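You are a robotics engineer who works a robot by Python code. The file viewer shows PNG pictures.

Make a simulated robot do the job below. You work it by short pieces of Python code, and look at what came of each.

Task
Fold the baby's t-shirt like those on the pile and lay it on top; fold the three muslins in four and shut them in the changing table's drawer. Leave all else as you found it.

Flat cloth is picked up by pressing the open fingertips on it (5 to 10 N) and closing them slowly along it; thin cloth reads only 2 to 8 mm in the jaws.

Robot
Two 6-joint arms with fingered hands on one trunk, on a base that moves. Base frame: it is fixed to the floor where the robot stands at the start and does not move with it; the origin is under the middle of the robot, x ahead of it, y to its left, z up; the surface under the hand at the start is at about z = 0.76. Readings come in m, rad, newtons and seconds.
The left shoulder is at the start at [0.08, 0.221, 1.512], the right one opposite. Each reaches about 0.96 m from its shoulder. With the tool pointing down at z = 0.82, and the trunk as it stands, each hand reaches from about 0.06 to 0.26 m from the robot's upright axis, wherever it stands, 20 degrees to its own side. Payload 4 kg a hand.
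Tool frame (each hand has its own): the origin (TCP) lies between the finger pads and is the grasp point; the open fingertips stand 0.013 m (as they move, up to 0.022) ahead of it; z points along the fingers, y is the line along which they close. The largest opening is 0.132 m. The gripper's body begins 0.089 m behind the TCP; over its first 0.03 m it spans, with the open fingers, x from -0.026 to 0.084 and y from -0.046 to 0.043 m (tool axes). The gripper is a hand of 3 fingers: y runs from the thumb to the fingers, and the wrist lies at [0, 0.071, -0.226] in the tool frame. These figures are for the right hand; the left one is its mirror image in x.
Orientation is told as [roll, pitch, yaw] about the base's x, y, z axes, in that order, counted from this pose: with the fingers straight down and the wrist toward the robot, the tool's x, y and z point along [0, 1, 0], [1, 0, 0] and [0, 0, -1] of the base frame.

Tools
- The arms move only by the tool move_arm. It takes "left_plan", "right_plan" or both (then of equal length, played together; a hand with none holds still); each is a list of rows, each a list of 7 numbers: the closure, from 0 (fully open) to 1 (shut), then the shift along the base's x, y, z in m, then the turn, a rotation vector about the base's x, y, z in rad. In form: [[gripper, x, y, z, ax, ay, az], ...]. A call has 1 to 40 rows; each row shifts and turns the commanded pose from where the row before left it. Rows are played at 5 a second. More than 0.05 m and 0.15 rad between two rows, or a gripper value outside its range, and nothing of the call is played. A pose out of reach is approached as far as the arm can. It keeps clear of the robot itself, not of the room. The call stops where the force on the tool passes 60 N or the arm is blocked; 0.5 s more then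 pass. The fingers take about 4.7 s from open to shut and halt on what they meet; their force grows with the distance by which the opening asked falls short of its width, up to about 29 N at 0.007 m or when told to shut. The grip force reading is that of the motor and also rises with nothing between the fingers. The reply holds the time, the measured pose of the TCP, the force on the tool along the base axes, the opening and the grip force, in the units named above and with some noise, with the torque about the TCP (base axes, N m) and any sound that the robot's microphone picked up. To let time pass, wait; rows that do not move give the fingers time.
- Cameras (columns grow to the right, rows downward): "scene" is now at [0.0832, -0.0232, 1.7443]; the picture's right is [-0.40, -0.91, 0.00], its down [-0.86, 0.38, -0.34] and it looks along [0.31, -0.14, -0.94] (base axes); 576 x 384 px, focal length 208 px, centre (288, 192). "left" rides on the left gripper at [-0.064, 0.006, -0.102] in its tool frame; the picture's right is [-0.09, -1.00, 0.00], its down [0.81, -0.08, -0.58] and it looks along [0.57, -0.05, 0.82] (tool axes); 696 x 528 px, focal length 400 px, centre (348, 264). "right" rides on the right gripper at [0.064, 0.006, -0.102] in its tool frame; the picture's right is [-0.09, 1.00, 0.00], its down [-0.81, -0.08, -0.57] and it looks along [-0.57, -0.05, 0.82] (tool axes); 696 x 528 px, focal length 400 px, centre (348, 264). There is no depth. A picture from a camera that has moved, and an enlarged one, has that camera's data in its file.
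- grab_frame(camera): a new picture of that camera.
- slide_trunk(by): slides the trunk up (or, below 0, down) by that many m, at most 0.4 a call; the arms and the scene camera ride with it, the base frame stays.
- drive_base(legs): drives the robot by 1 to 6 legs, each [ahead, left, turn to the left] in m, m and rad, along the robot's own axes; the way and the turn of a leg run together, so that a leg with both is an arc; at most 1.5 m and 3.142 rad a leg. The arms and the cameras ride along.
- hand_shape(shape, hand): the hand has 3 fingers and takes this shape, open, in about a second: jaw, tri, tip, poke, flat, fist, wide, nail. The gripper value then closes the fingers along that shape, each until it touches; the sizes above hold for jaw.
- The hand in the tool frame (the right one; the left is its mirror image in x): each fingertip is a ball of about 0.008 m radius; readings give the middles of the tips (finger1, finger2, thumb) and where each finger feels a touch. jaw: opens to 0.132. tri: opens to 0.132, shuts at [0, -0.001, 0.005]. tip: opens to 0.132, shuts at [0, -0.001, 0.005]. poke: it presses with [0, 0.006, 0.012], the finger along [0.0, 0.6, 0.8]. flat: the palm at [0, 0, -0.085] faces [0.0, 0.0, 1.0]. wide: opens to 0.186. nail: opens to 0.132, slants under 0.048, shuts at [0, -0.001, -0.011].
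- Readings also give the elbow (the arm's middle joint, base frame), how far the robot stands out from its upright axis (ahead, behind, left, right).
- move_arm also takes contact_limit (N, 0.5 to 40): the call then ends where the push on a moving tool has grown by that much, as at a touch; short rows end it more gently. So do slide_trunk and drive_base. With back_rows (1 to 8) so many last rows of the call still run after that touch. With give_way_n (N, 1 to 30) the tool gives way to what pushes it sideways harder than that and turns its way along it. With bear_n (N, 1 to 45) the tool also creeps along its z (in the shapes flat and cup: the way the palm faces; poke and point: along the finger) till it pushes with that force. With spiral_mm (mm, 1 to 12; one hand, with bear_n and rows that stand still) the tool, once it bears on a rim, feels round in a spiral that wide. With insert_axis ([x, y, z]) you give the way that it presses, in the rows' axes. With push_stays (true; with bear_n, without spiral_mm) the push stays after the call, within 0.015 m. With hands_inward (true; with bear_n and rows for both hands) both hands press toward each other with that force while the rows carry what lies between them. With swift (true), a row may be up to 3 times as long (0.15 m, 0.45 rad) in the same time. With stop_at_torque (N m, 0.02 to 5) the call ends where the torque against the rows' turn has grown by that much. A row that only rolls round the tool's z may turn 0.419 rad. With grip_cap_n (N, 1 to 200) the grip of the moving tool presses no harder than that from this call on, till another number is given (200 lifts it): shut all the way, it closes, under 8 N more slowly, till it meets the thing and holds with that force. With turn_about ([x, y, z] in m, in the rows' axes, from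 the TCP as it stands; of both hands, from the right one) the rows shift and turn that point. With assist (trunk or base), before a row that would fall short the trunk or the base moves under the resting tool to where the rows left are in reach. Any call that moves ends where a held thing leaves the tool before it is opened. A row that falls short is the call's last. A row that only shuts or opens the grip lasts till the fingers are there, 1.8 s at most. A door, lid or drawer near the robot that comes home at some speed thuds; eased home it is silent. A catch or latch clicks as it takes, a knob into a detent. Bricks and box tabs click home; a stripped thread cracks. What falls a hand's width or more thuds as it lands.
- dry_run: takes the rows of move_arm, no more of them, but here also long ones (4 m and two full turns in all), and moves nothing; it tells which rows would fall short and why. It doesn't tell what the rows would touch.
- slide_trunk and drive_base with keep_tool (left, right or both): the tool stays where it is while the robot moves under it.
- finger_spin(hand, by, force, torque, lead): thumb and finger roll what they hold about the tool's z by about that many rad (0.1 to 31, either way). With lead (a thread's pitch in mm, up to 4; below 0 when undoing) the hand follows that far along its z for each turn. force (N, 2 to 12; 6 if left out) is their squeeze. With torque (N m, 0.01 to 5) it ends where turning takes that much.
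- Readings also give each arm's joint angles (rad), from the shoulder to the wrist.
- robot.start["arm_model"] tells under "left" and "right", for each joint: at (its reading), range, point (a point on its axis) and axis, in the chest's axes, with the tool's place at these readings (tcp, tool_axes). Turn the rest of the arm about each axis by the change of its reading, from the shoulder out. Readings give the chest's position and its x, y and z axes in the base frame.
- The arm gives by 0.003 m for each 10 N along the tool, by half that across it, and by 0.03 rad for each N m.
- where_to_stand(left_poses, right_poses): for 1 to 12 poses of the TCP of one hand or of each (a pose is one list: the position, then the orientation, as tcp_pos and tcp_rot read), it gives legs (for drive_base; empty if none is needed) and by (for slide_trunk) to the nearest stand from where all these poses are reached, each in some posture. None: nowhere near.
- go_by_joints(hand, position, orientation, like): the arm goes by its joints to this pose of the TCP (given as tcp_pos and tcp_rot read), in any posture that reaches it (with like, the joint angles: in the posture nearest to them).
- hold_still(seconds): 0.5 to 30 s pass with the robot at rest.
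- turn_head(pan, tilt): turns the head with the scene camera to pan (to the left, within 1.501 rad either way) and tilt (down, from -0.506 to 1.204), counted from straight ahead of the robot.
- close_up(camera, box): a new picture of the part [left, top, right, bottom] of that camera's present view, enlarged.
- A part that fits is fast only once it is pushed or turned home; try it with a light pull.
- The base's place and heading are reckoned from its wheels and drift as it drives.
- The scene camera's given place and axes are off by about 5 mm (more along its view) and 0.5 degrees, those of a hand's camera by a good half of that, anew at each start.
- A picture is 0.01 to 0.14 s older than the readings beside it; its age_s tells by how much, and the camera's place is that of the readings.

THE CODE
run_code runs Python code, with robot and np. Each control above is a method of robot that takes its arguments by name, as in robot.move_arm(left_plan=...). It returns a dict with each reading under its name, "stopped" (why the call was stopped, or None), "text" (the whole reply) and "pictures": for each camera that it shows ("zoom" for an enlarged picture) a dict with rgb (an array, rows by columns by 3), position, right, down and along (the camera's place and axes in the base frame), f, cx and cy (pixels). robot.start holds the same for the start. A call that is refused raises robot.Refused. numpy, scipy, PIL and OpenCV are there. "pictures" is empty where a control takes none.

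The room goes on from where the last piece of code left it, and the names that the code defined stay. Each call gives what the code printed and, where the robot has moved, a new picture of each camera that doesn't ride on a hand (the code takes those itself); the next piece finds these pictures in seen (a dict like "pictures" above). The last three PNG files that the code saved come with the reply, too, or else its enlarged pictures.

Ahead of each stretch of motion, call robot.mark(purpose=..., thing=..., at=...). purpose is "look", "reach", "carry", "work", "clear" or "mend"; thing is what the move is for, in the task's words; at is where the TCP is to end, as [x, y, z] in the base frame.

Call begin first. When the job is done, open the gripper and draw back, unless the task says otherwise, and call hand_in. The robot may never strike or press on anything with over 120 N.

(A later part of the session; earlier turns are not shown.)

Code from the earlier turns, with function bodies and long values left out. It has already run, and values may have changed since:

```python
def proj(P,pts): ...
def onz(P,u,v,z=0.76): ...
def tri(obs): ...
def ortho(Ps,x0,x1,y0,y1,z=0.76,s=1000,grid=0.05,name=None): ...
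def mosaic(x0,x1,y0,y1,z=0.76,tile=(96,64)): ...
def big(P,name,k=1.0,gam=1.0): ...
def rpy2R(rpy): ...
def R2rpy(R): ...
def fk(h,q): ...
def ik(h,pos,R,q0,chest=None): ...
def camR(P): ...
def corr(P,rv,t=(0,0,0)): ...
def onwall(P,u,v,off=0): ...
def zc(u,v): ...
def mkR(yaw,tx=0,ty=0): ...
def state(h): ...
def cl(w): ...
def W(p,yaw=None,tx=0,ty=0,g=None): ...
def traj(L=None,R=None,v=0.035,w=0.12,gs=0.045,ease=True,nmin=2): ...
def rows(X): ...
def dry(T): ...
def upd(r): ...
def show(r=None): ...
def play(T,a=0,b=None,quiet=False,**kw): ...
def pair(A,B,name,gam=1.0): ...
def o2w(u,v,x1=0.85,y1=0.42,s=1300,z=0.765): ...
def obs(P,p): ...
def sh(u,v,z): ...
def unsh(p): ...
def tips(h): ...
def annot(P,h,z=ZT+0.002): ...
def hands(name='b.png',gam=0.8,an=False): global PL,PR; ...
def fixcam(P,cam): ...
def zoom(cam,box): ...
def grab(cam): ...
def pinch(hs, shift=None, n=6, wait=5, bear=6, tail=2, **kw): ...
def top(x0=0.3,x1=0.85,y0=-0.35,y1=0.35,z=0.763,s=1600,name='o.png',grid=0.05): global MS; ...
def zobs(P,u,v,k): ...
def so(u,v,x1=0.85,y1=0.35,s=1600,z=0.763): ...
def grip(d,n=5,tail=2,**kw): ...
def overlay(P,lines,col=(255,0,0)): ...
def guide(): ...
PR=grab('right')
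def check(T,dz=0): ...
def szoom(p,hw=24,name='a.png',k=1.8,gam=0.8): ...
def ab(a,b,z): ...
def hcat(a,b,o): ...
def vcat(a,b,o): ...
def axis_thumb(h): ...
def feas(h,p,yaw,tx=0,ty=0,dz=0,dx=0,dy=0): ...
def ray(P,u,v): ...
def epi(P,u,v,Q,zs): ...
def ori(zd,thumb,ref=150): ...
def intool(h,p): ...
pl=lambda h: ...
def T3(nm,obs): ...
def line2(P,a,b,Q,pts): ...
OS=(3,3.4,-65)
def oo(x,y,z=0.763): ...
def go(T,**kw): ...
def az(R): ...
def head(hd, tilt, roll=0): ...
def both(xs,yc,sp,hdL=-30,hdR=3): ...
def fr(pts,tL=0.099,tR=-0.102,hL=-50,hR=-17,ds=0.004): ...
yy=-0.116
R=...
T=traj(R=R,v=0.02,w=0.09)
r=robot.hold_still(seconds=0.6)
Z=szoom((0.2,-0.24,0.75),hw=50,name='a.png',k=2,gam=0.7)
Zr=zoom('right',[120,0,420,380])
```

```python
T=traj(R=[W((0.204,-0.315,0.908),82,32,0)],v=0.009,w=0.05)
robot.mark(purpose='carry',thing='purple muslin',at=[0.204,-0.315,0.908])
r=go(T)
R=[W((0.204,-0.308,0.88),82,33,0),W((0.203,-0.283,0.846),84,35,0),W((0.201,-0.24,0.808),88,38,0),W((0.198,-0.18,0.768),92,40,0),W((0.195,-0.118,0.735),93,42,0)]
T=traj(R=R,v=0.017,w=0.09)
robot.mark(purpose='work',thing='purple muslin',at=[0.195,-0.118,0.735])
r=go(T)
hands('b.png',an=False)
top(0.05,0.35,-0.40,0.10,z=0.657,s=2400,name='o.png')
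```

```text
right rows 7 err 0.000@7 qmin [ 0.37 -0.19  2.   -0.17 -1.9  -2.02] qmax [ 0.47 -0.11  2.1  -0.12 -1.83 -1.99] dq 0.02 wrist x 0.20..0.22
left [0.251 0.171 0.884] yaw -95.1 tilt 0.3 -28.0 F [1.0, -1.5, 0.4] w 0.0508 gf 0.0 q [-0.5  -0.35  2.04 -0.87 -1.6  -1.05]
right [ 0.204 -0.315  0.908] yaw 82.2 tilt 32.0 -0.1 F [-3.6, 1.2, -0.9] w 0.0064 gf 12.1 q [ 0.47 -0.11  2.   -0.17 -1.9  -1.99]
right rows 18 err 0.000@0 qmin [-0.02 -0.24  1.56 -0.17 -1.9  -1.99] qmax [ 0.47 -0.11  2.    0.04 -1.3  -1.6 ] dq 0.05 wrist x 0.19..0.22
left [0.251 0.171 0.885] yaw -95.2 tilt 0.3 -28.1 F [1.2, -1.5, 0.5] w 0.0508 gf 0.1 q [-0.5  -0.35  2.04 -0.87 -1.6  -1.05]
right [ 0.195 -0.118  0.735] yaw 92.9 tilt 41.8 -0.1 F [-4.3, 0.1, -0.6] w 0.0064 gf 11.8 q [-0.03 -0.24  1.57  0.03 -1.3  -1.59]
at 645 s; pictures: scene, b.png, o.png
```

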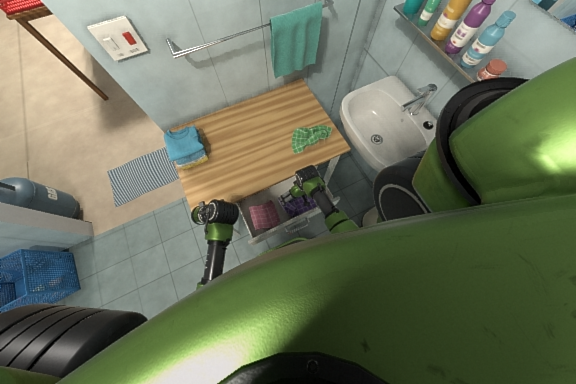

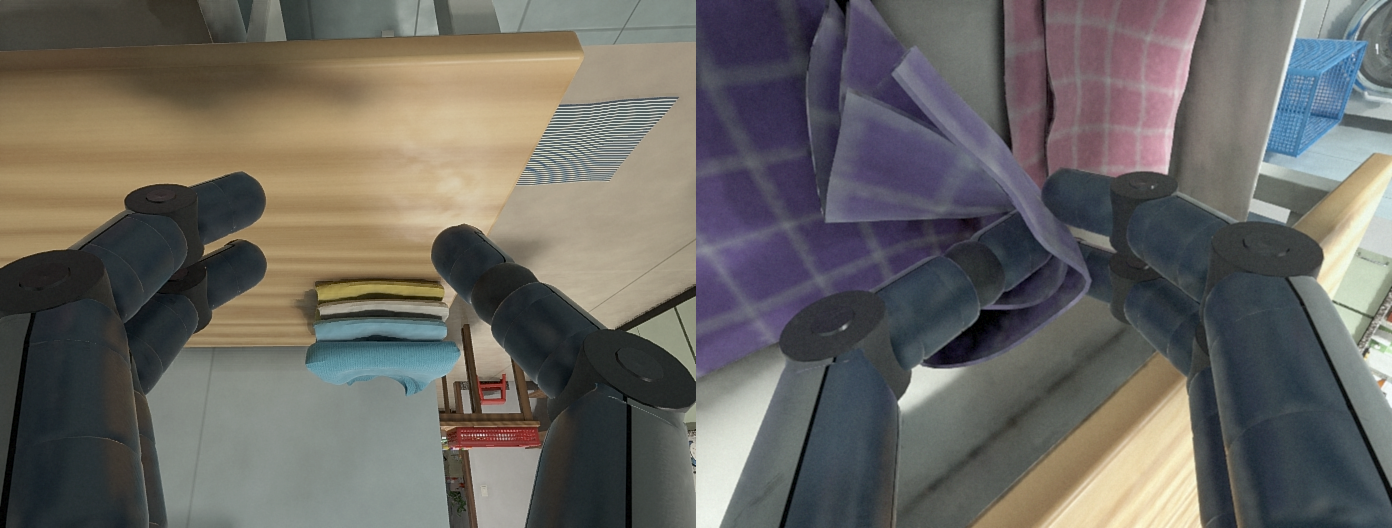

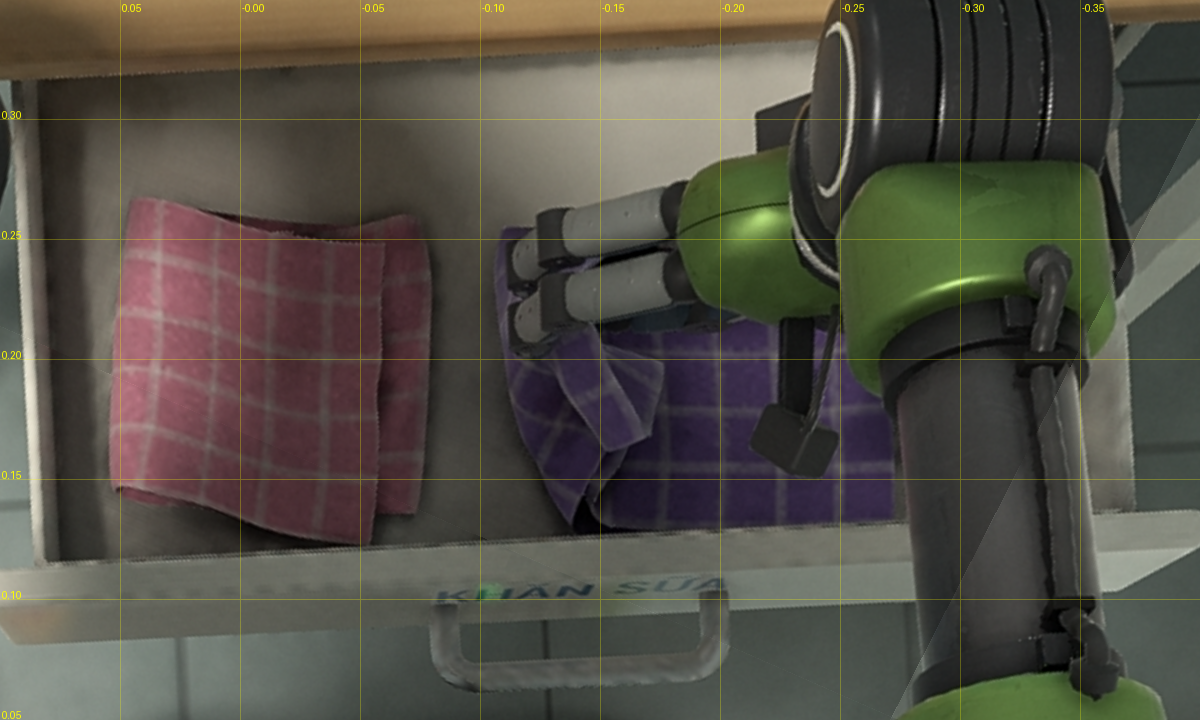

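```python
Zr=zoom('right',[60,0,440,380]);big(Zr,'c.png',1.7,0.55)
Z=szoom((0.17,-0.15,0.69),hw=16,name='a.png',k=2,gam=0.5)
print(Zr['position'])
```

```text
[ 0.13  -0.186  0.812]
at 645 s; pictures: c.png, a.png
```

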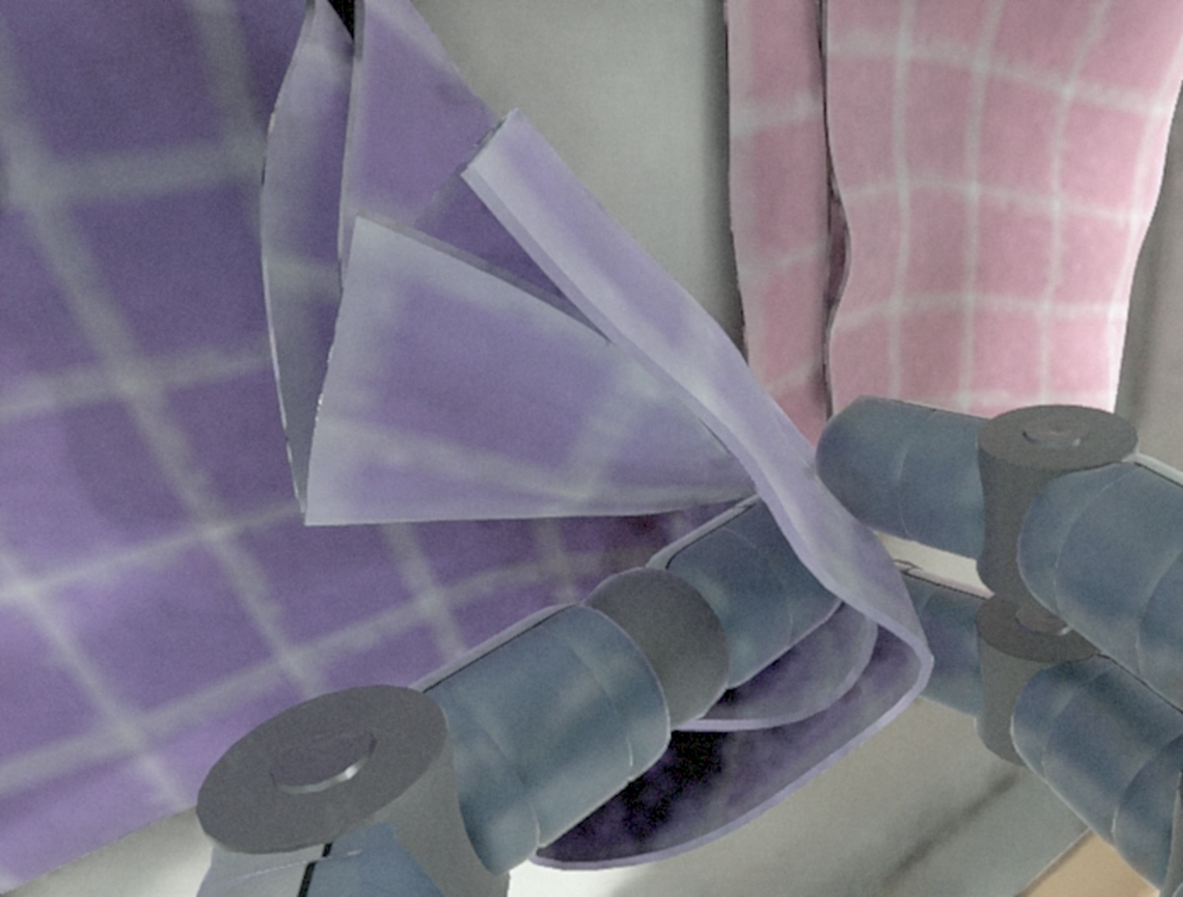

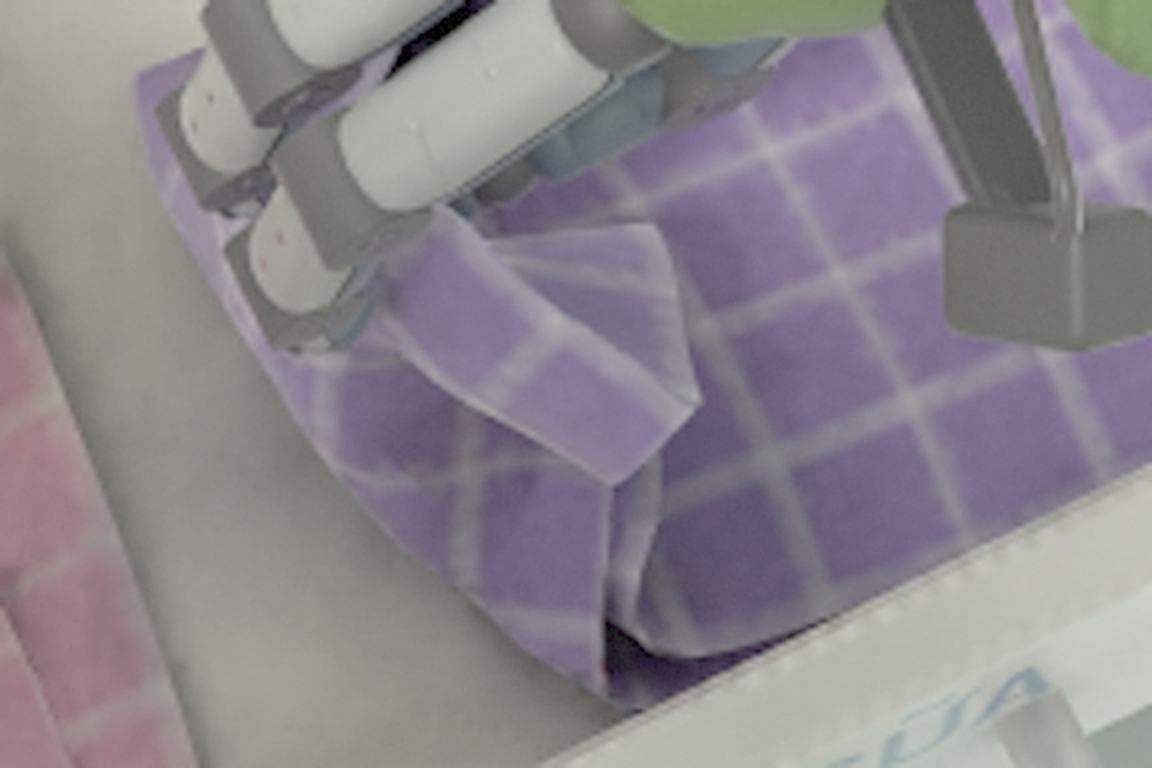

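```python
R=[W((0.194,-0.096,0.733),93,42,0),W((0.195,-0.135,0.724),93,43,0),W((0.196,-0.175,0.710),93,44,0),W((0.196,-0.205,0.697),93,45,0)]
T=traj(R=R,v=0.013,w=0.09)
robot.mark(purpose='work',thing='purple muslin',at=[0.196,-0.225,0.69])
r=go(T)
hands('b.png',an=False)
top(0.05,0.35,-0.40,0.10,z=0.66,s=2400,name='o.png')
```

```text
right rows 13 err 0.000@13 qmin [-0.1  -0.23  1.34  0.03 -1.3  -1.97] qmax [ 0.32 -0.14  1.56  0.1  -1.2  -1.52] dq 0.06 wrist x 0.19..0.19
left [0.251 0.171 0.885] yaw -95.2 tilt 0.3 -28.1 F [1.3, -1.5, 0.8] w 0.0508 gf 0.0 q [-0.5  -0.35  2.04 -0.87 -1.6  -1.05]
right [ 0.196 -0.205  0.697] yaw 92.9 tilt 45.0 -0.3 F [-4.7, 0.3, -0.6] w 0.0064 gf 12.0 q [ 0.32 -0.15  1.35  0.1  -1.2  -1.97]
at 649 s; pictures: scene, b.png, o.png
```

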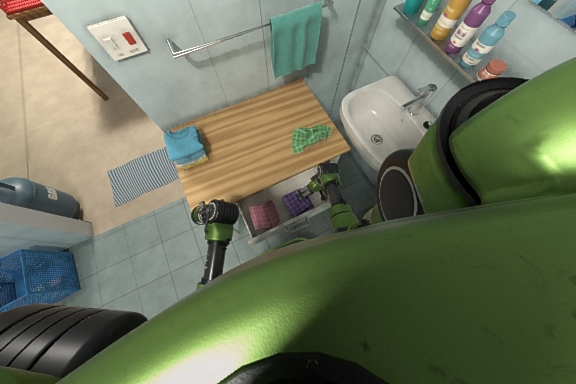

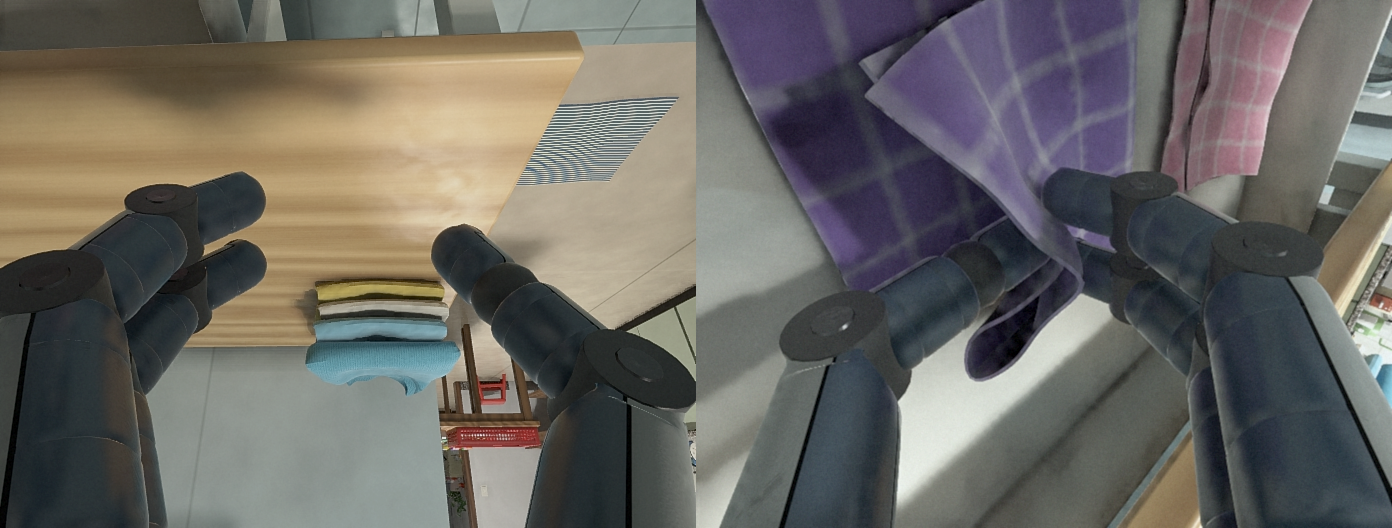

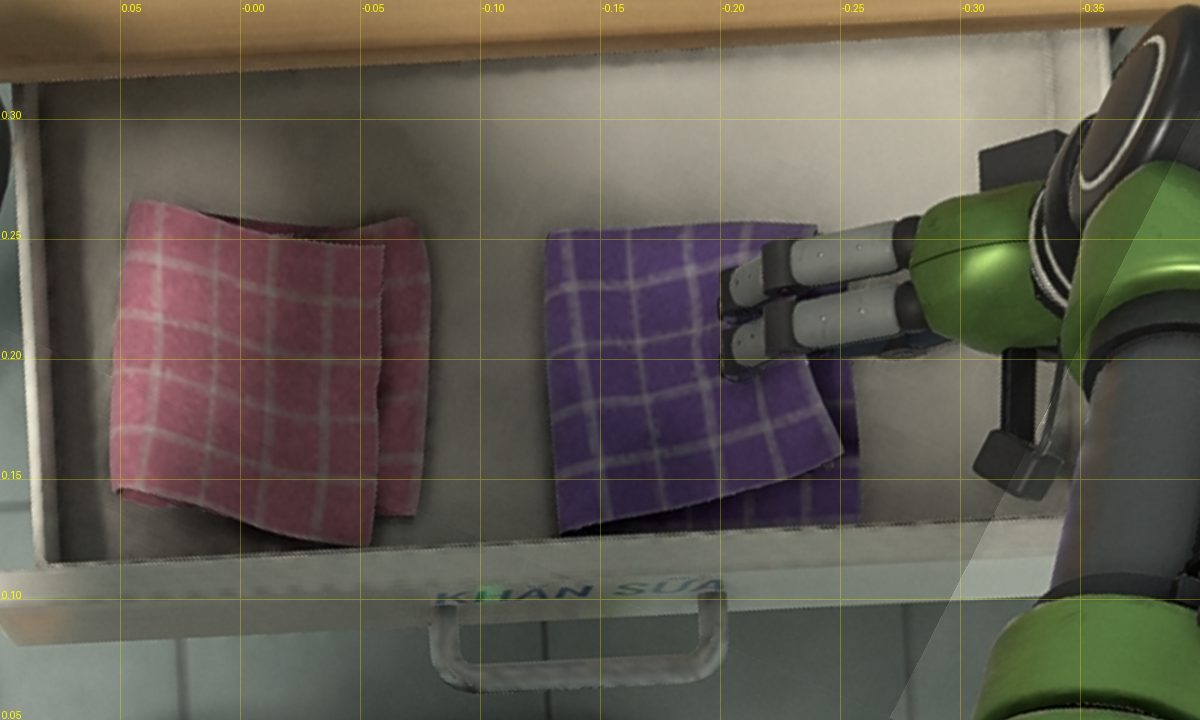

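```python
R=[W((0.193,-0.226,0.689),93,45,0),W((0.193,-0.228,0.693),93,45,0,cl(0.019)),W((0.193,-0.243,0.698),93,45,0,cl(0.02)),W((0.193,-0.259,0.714),93,44,0,cl(0.02)),W((0.193,-0.264,0.735),93,40,0,cl(0.02))]
T=traj(R=R,v=0.009,gs=0.035)
robot.mark(purpose='work',thing='purple muslin',at=[0.193,-0.226,0.689])
r=go(T)
hands('b.png',an=False)
top(0.05,0.35,-0.40,0.10,z=0.66,s=2400,name='o.png')
```

```text
right rows 16 err 0.000@1 qmin [ 0.32 -0.16  1.29  0.02 -1.32 -2.12] qmax [ 0.48 -0.11  1.51  0.1  -1.18 -1.97] dq 0.05 wrist x 0.19..0.19
left [0.251 0.171 0.885] yaw -95.2 tilt 0.3 -28.1 F [1.4, -1.2, 0.3] w 0.0508 gf 0.2 q [-0.5  -0.35  2.04 -0.87 -1.6  -1.05]
right [ 0.193 -0.264  0.735] yaw 93.1 tilt 40.3 0.3 F [-4.5, 0.7, -1.2] w 0.0188 gf 0.1 q [ 0.45 -0.16  1.51  0.02 -1.32 -2.07]
at 652 s; pictures: scene, b.png, o.png
```

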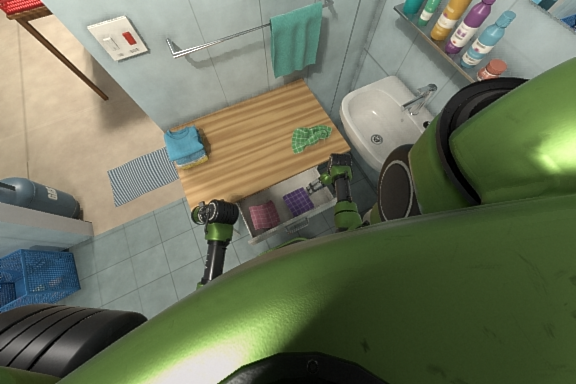

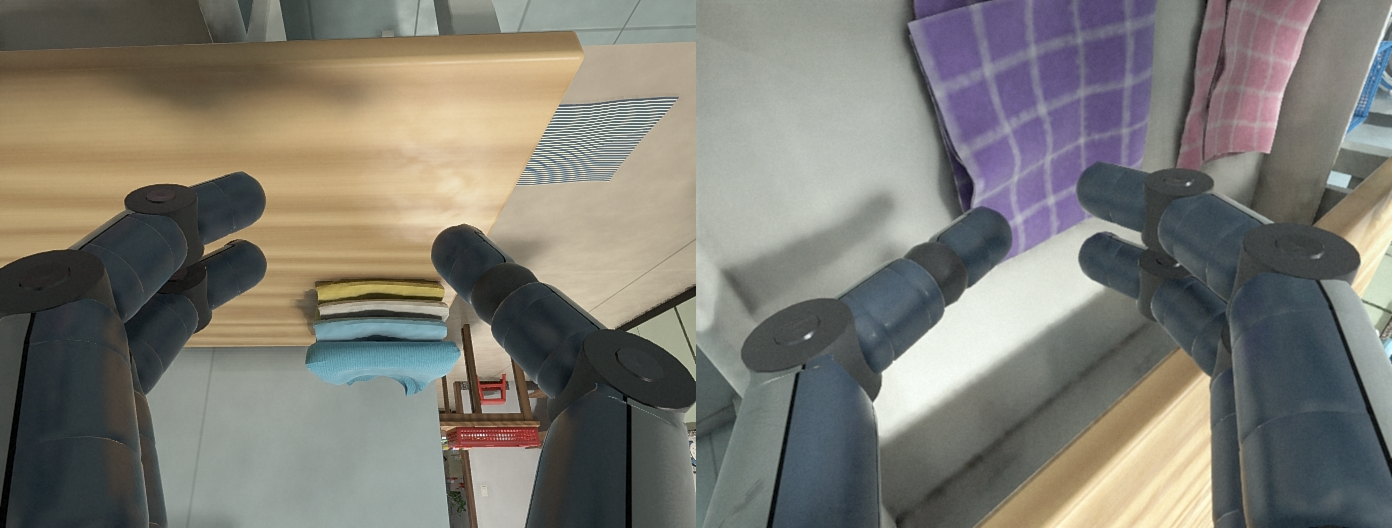

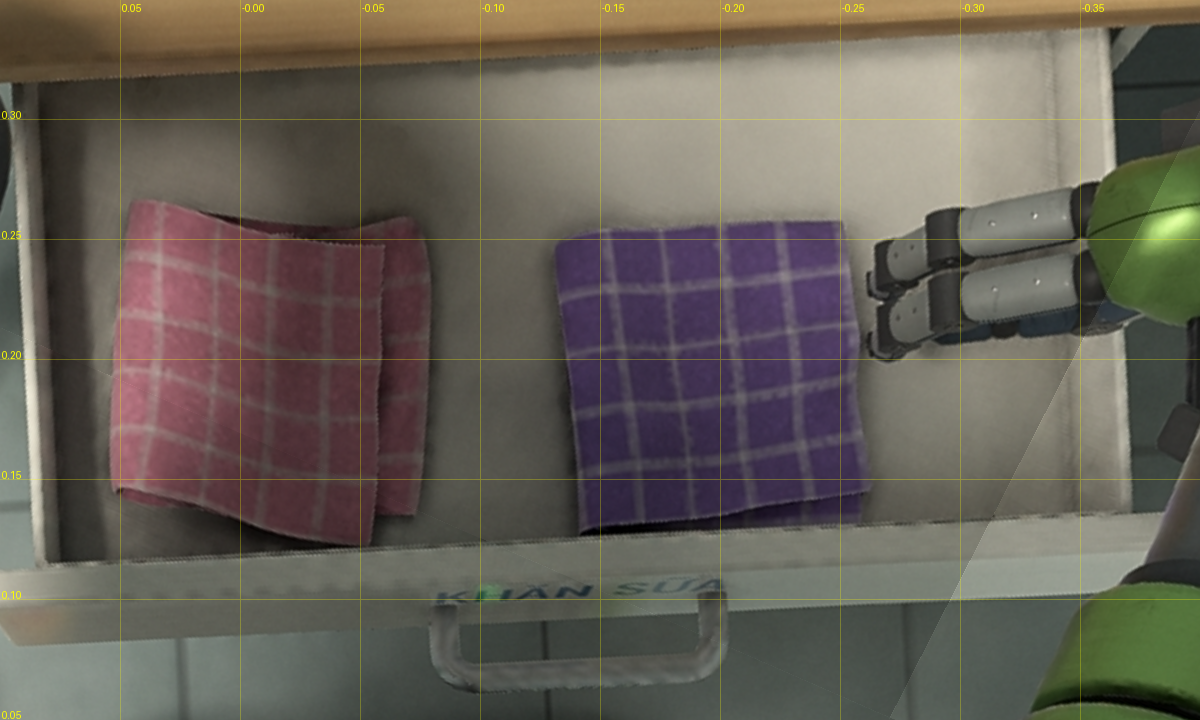

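```python
T=traj(R=[W((0.193,-0.222,0.727),93,18,0),W((0.193,-0.197,0.695),93,0,0)],v=0.016,w=0.12)
robot.mark(purpose='reach',thing='purple muslin',at=[0.193,-0.197,0.674])
r=go(T)
T=traj(R=[W((0.193,-0.197,0.668),93,0,0)],v=0.006,ease=False)
r=go(T,contact_limit=3)
z=state('right')[2]
T=traj(R=[W((0.203,-0.271,z),93,0,0)],v=0.011)
robot.mark(purpose='carry',thing='purple muslin',at=[0.203,-0.271,z])
r=go(T,bear_n=3)
hands('b.png',an=False)
top(0.30,0.62,-0.56,-0.20,z=0.765,s=3000,name='o.png')
```

```text
right rows 8 err 0.000@2 qmin [-0.34 -0.25  1.41 -0.67 -1.5  -2.07] qmax [ 0.45 -0.15  1.62  0.02 -1.3  -1.15] dq 0.16 wrist x 0.19..0.19
left [0.251 0.171 0.885] yaw -95.2 tilt 0.3 -28.1 F [0.9, -1.2, 0.5] w 0.0508 gf 0.1 q [-0.5  -0.35  2.04 -0.87 -1.6  -1.05]
right [ 0.193 -0.198  0.696] yaw 93.0 tilt -0.4 -0.2 F [-0.3, -0.3, 0.0] w 0.0188 gf 0.1 q [-0.35 -0.17  1.41 -0.67 -1.5  -1.14]
right rows 5 err 0.000@0 qmin [-0.34 -0.16  1.28 -0.67 -1.5  -1.14] qmax [-0.34 -0.13  1.41 -0.67 -1.43 -1.09] dq 0.03 wrist x 0.19..0.19
STOPPED stopped in row 5 (right hand): the force on the tool changed by as much as was asked; the commanded pose now lies on the row's line, as far along as the tool got
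left [0.251 0.171 0.884] yaw -95.1 tilt 0.3 -28.0 F [0.9, -0.9, 0.5] w 0.0508 gf 0.0 q [-0.5  -0.35  2.04 -0.87 -1.6  -1.05]
right [ 0.193 -0.196  0.673] yaw 92.9 tilt 0.3 0.1 F [-0.2, -0.3, 2.1] w 0.0197 gf 0.1 q [-0.34 -0.14  1.31 -0.66 -1.44 -1.1 ]
right rows 9 err 0.000@1 qmin [-0.34 -0.15  1.31 -0.73 -1.44 -1.29] qmax [-0.08 -0.13  1.32 -0.67 -1.28 -1.11] dq 0.04 wrist x 0.19..0.20
left [0.251 0.171 0.885] yaw -95.2 tilt 0.3 -28.1 F [1.2, -1.2, 0.8] w 0.0508 gf 0.1 q [-0.5  -0.35  2.04 -0.87 -1.6  -1.05]
right [ 0.203 -0.271  0.672] yaw 93.3 tilt 0.1 0.1 F [0.0, 0.9, 1.7] w 0.0212 gf 0.2 q [-0.08 -0.15  1.32 -0.73 -1.28 -1.29]
at 659 s; pictures: scene, b.png, o.png
```

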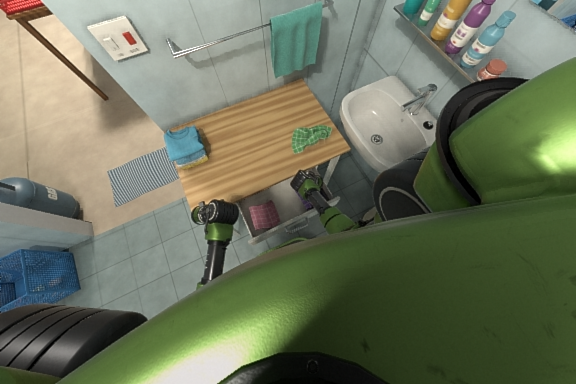

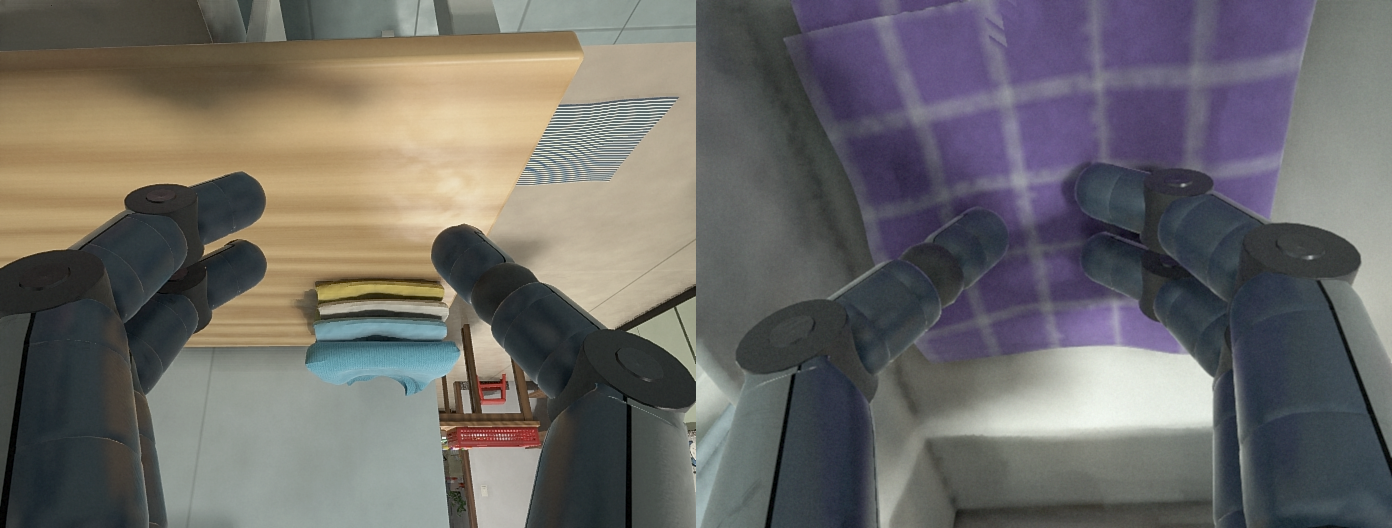

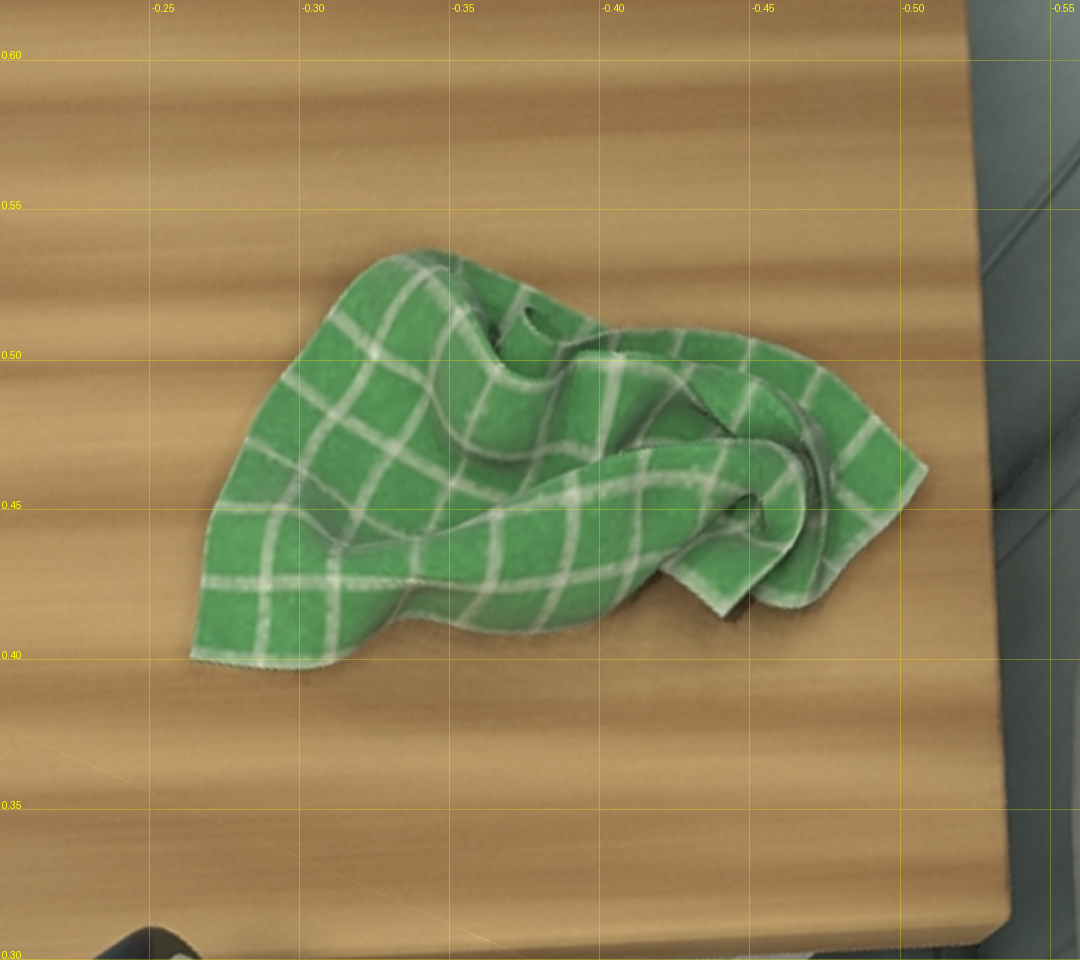

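```python
R=[W((0.203,-0.271,0.72),93,0,0),W((0.23,-0.285,0.81),93,0,-10,cl(0.04)),W((0.36,-0.34,0.845),93,0,-8,cl(0.07)),W((0.474,-0.378,0.812),93,0,0,cl(0.074))]
L=[W((0.245,0.16,0.88),-82,-3,-34),W((0.23,0.12,0.855),-55,-12,-48),W((0.215,0.07,0.815),-28,-17,-60),W((0.208,0.02,0.782),*head(-16,65,0),cl(0.05))]
T=traj(L=L,R=R,v=0.035,w=0.12);check(T);dry(T)
robot.mark(purpose='reach',thing='green muslin',at=[0.474,-0.378,0.777])
r=go(T)
hands('b.png',an=True)
top(0.05,0.35,-0.40,0.10,z=0.66,s=2400,name='o.png')
```

```text
left rows 18 err 0.000@9 qmin [-0.89 -0.51  1.67 -0.87 -1.62 -1.05] qmax [-0.5  -0.35  2.05 -0.31 -0.91  0.76] dq 0.13 wrist x 0.04..0.14
right rows 18 err 0.000@12 qmin [-0.08 -0.3   0.79 -0.73 -1.44 -1.68] qmax [ 0.15  0.57  1.85 -0.68 -1.28 -1.3 ] dq 0.22 wrist x 0.18..0.47
every row is in reach
left fingertips at the last pose, as now bent (base frame): [[0.222, 0.003, 0.81], [0.229, 0.026, 0.811], [0.197, 0.023, 0.749]]
right fingertips at the last pose, as now bent (base frame): [[0.461, -0.361, 0.806], [0.485, -0.36, 0.806], [0.475, -0.399, 0.807]]
left rows 18 err 0.000@9 qmin [-0.89 -0.51  1.67 -0.87 -1.62 -1.05] qmax [-0.5  -0.35  2.05 -0.31 -0.91  0.76] dq 0.13 wrist x 0.04..0.14
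right rows 18 err 0.000@12 qmin [-0.08 -0.3   0.79 -0.73 -1.44 -1.68] qmax [ 0.15  0.57  1.85 -0.68 -1.28 -1.3 ] dq 0.22 wrist x 0.18..0.47
left [0.208 0.019 0.782] yaw -15.8 tilt -17.8 -62.5 F [0.0, -0.9, 2.1] w 0.0505 gf 0.1 q [-0.9  -0.42  1.68 -0.31 -0.92  0.77]
right [ 0.474 -0.379  0.812] yaw 93.0 tilt -0.2 -0.0 F [-0.4, 0.0, -0.1] w 0.0722 gf 0.1 q [ 0.15  0.56  0.8  -0.72 -1.28 -1.59]
at 663 s; pictures: scene, b.png, o.png
```

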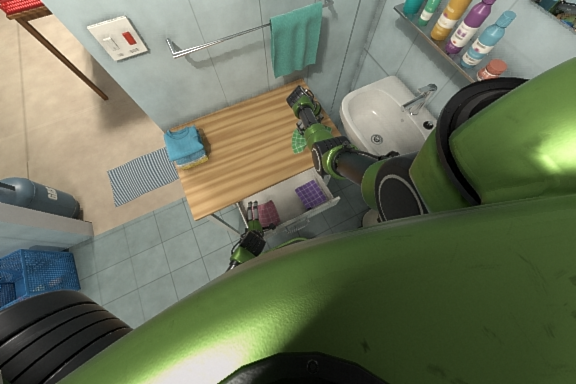

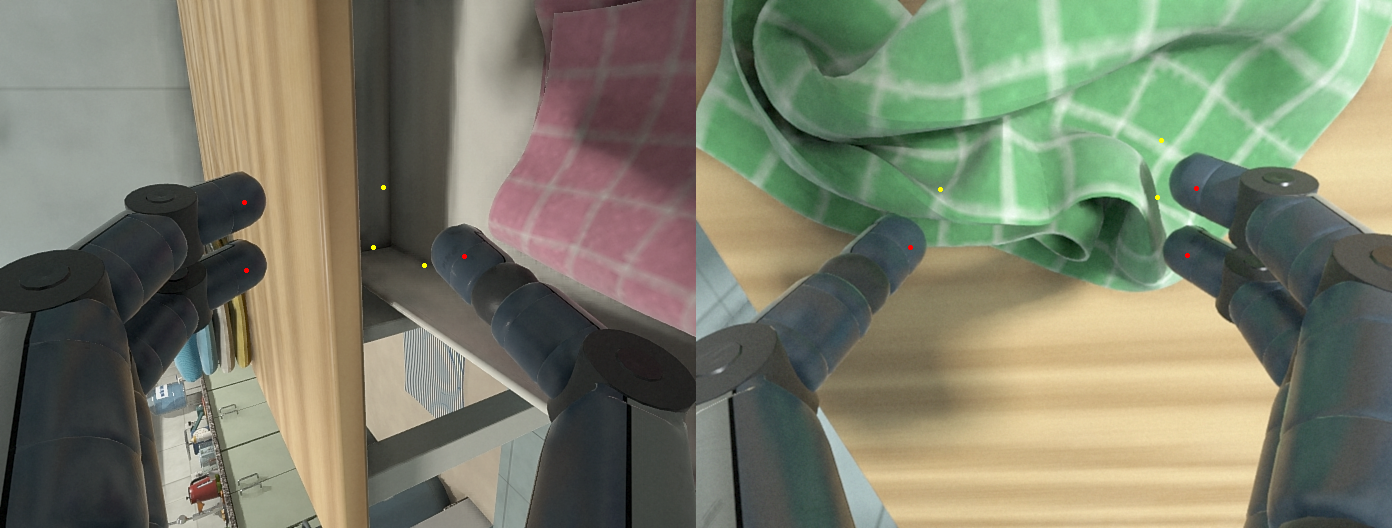

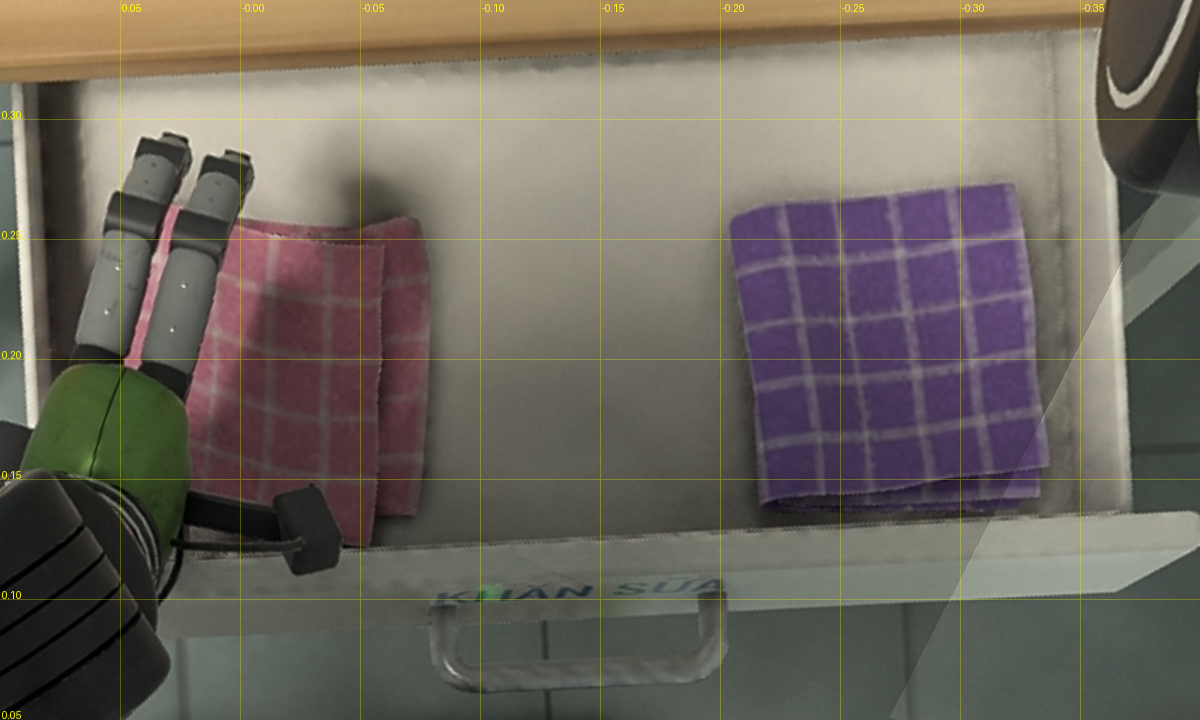

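```python
T=traj(R=[W((0.474,-0.378,0.771),93,0,0)],v=0.007,ease=False)
r=go(T,contact_limit=3.5)
z=state('right')[2]
T=traj(R=[W((0.445,-0.26,z),92,0,0),W((0.38,-0.135,z),91,0,0),W((0.326,-0.097,z),90.5,0,0)],v=0.018)
robot.mark(purpose='work',thing='green muslin',at=[0.326,-0.097,z])
r=go(T,bear_n=4)
hands('b.png',an=False)
top(0.18,0.48,-0.28,0.10,z=0.765,s=3000,name='o.png')
```

```text
right rows 6 err 0.000@6 qmin [ 0.15  0.57  0.45 -0.78 -1.27 -1.59] qmax [ 0.15  0.68  0.78 -0.72 -1.11 -1.43] dq 0.08 wrist x 0.47..0.47
STOPPED stopped in row 6 (right hand): the force on the tool changed by as much as was asked; the commanded pose now lies on the row's line, as far along as the tool got
left [0.208 0.02  0.782] yaw -15.8 tilt -17.8 -62.5 F [-0.3, -0.7, 1.8] w 0.0505 gf 0.0 q [-0.89 -0.42  1.68 -0.31 -0.91  0.77]
right [ 0.474 -0.378  0.775] yaw 93.0 tilt -0.2 -0.0 F [0.4, -0.6, 0.6] w 0.0728 gf 0.1 q [ 0.15  0.64  0.54 -0.76 -1.15 -1.46]
right rows 21 err 0.000@2 qmin [-0.45  0.22  0.51 -0.77 -1.74 -1.45] qmax [ 0.15  0.66  1.22 -0.63 -1.14 -1.14] dq 0.05 wrist x 0.33..0.47
left [0.208 0.02  0.782] yaw -15.8 tilt -17.8 -62.5 F [-0.3, -0.5, 2.1] w 0.0505 gf 0.2 q [-0.89 -0.42  1.68 -0.31 -0.91  0.77]
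right [ 0.327 -0.097  0.774] yaw 90.3 tilt 0.3 -0.4 F [1.3, -1.6, 4.6] w 0.0484 gf 0.4 q [-0.45  0.22  1.22 -0.63 -1.74 -1.14]
at 671 s; pictures: scene, b.png, o.png
```

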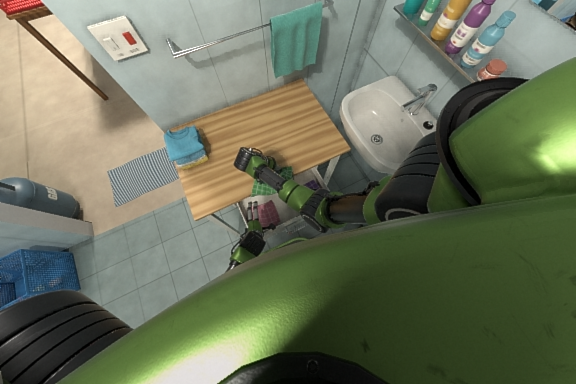

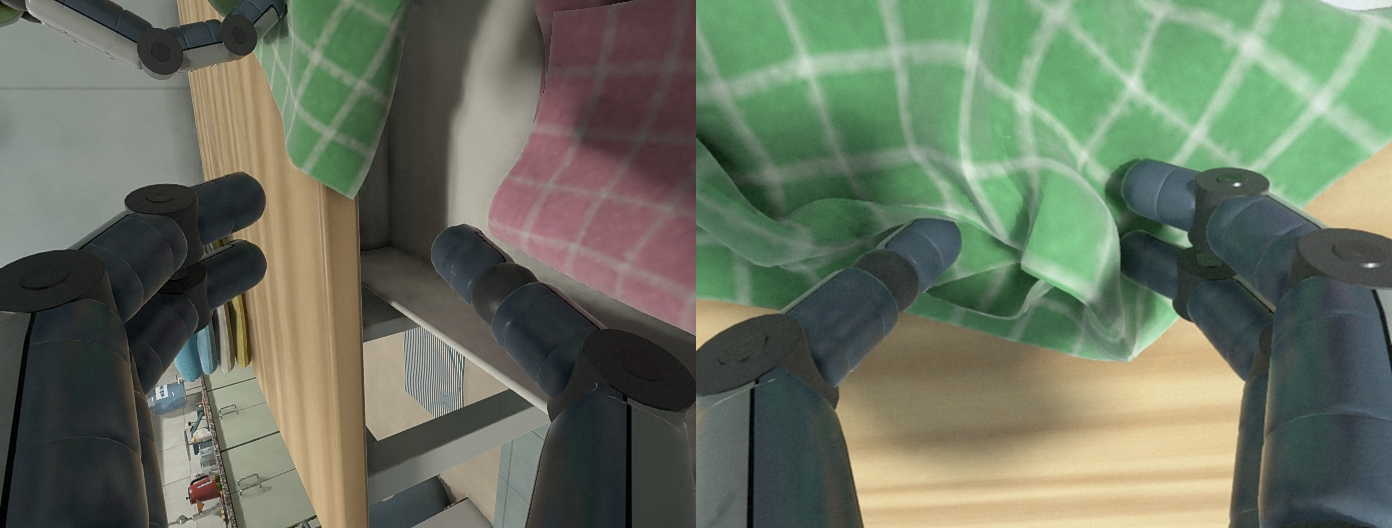

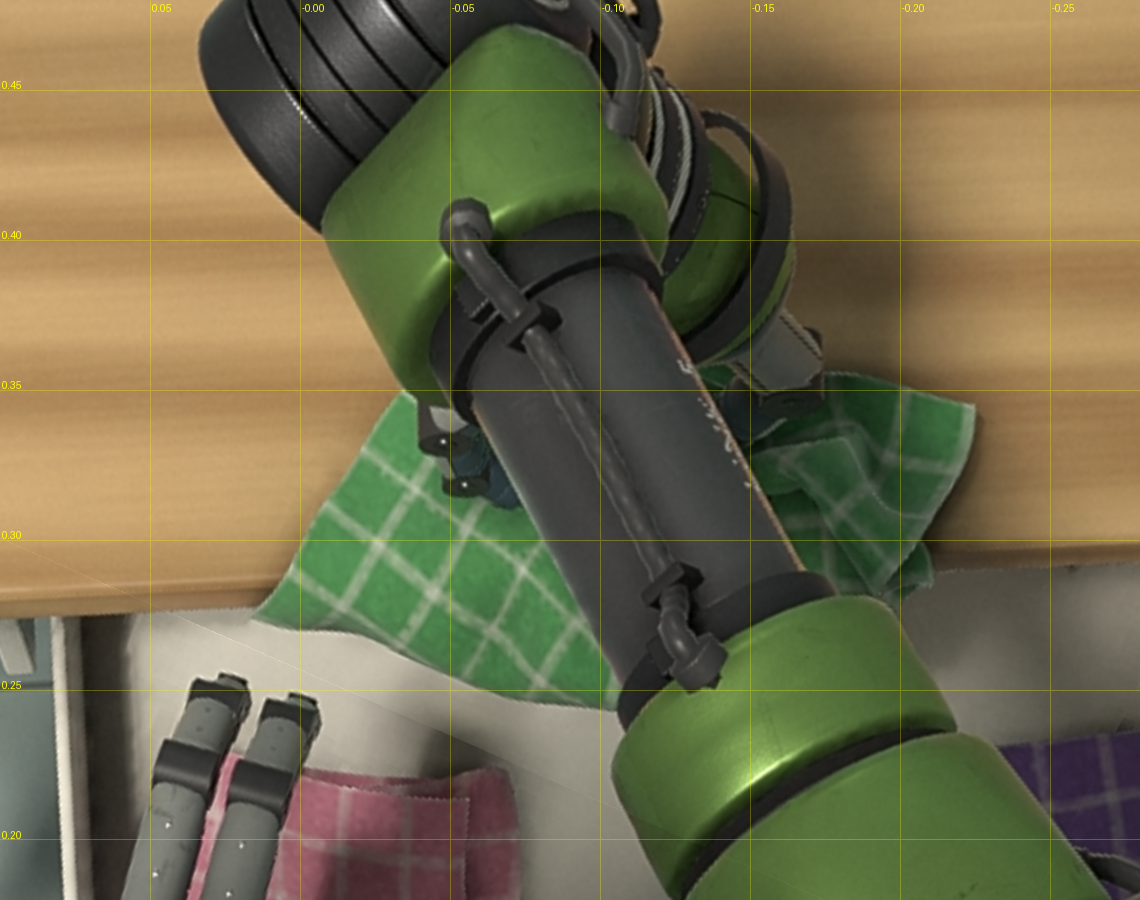

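```python
Zl=zoom('left',[230,0,480,230]);big(Zl,'c.png',1.6,0.8)
Z=szoom((0.28,-0.03,0.74),hw=16,name='a.png',k=2,gam=0.7)
```

```text
at 671 s; pictures: c.png, a.png
```

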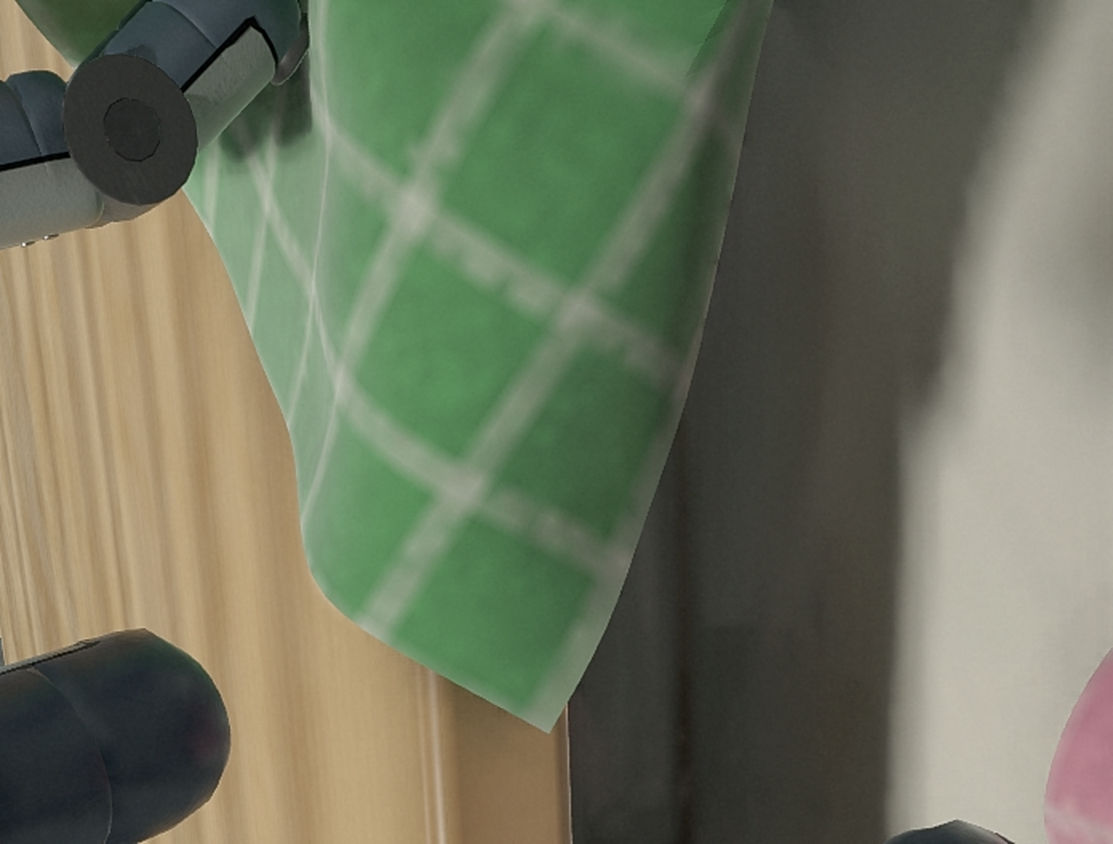

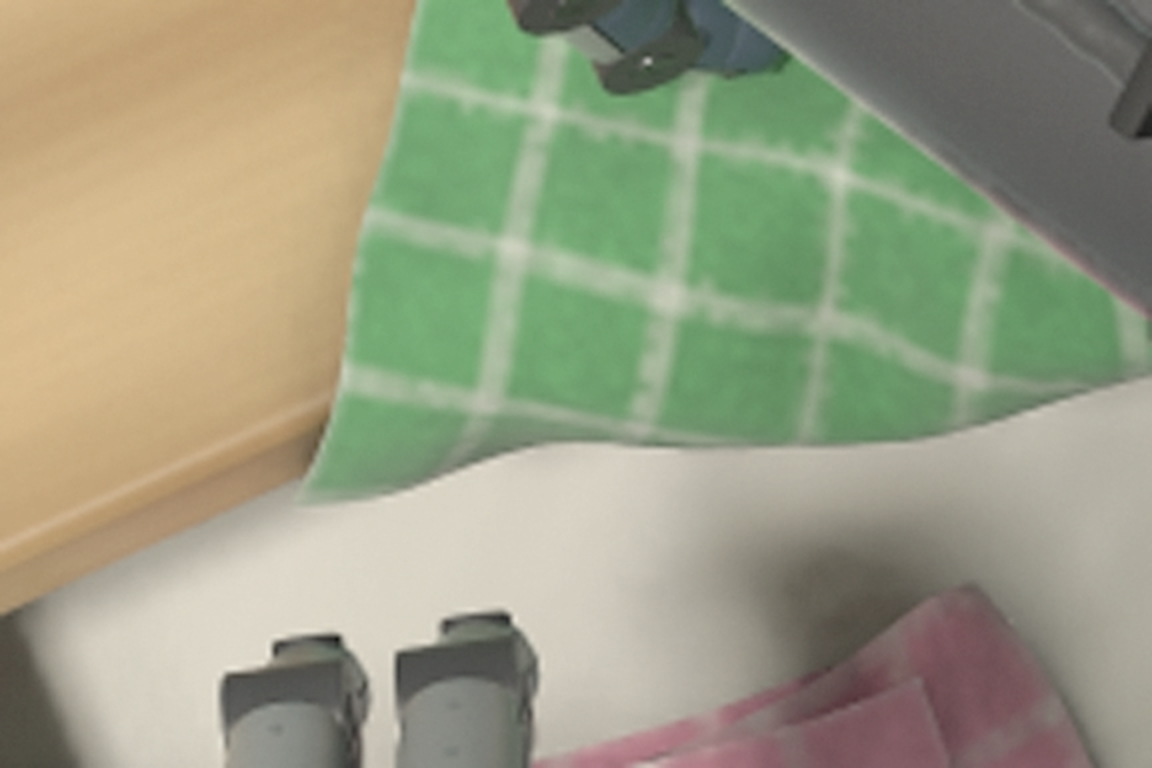

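```python
for nm,a,b in (('tip',(549,732),(299,499)),('hem1',(622,568),(460,464)),('cross',(462,490),(488,400)),('side1',(365,622),(343,378)),('cross21',(575,310),(645,430)),('cross12',(342,385),(515,250))):
    T3(nm,[zobs(Zl,*a,1.6),zobs(Z,*b,2)])
```

```text
tip [0.282 0.018 0.747] [0.002 0.002]
hem1 [ 0.281 -0.004  0.736] [0.003 0.003]
cross [ 0.281 -0.013  0.758] [0.001 0.001]
side1 [0.288 0.004 0.769] [0. 0.]
cross21 [ 0.272 -0.033  0.747] [0.001 0.001]
cross12 [ 0.298 -0.025  0.767] [0.001 0.001]
at 671 s; pictures: none, as the robot has not moved
```

```python
sr=state('right');oL4=head(-10,65,0)
T=traj(R=[W((0.326,-0.097,sr[2]-0.0005),101.5,0,0)],L=[W((0.236,-0.004,0.76),*oL4,cl(0.064))],v=0.012,w=0.05)
robot.mark(purpose='reach',thing='green muslin',at=[0.27,-0.012,0.762])
r=go(T)
Zl=zoom('left',[230,0,480,260]);big(Zl,'c.png',1.6,0.8)
Z=szoom((0.28,-0.03,0.74),hw=16,name='a.png',k=2,gam=0.7);print(tips('left'),tips('right'))
```

```text
left rows 6 err 0.000@0 qmin [-0.92 -0.42  1.5  -0.37 -0.93  0.77] qmax [-0.89 -0.28  1.67 -0.31 -0.91  0.93] dq 0.04 wrist x 0.04..0.06
right rows 6 err 0.000@6 qmin [-0.46  0.18  1.21 -0.67 -1.73 -1.29] qmax [-0.45  0.22  1.26 -0.63 -1.63 -1.14] dq 0.04 wrist x 0.31..0.33
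left [ 0.236 -0.004  0.76 ] yaw -10.0 tilt -11.6 -64.2 F [0.1, -1.2, 1.6] w 0.0635 gf 0.1 q [-0.92 -0.28  1.51 -0.37 -0.92  0.93]
right [ 0.326 -0.097  0.774] yaw 101.3 tilt 0.1 0.0 F [1.2, -0.4, 5.7] w 0.0484 gf 0.6 q [-0.46  0.18  1.27 -0.67 -1.64 -1.29]
[[ 0.255 -0.019  0.795]
 [ 0.259  0.004  0.795]
 [ 0.223 -0.002  0.721]] [[ 0.308 -0.069  0.769]
 [ 0.332 -0.066  0.769]
 [ 0.333 -0.13   0.77 ]]
at 672 s; pictures: scene, c.png, a.png
```

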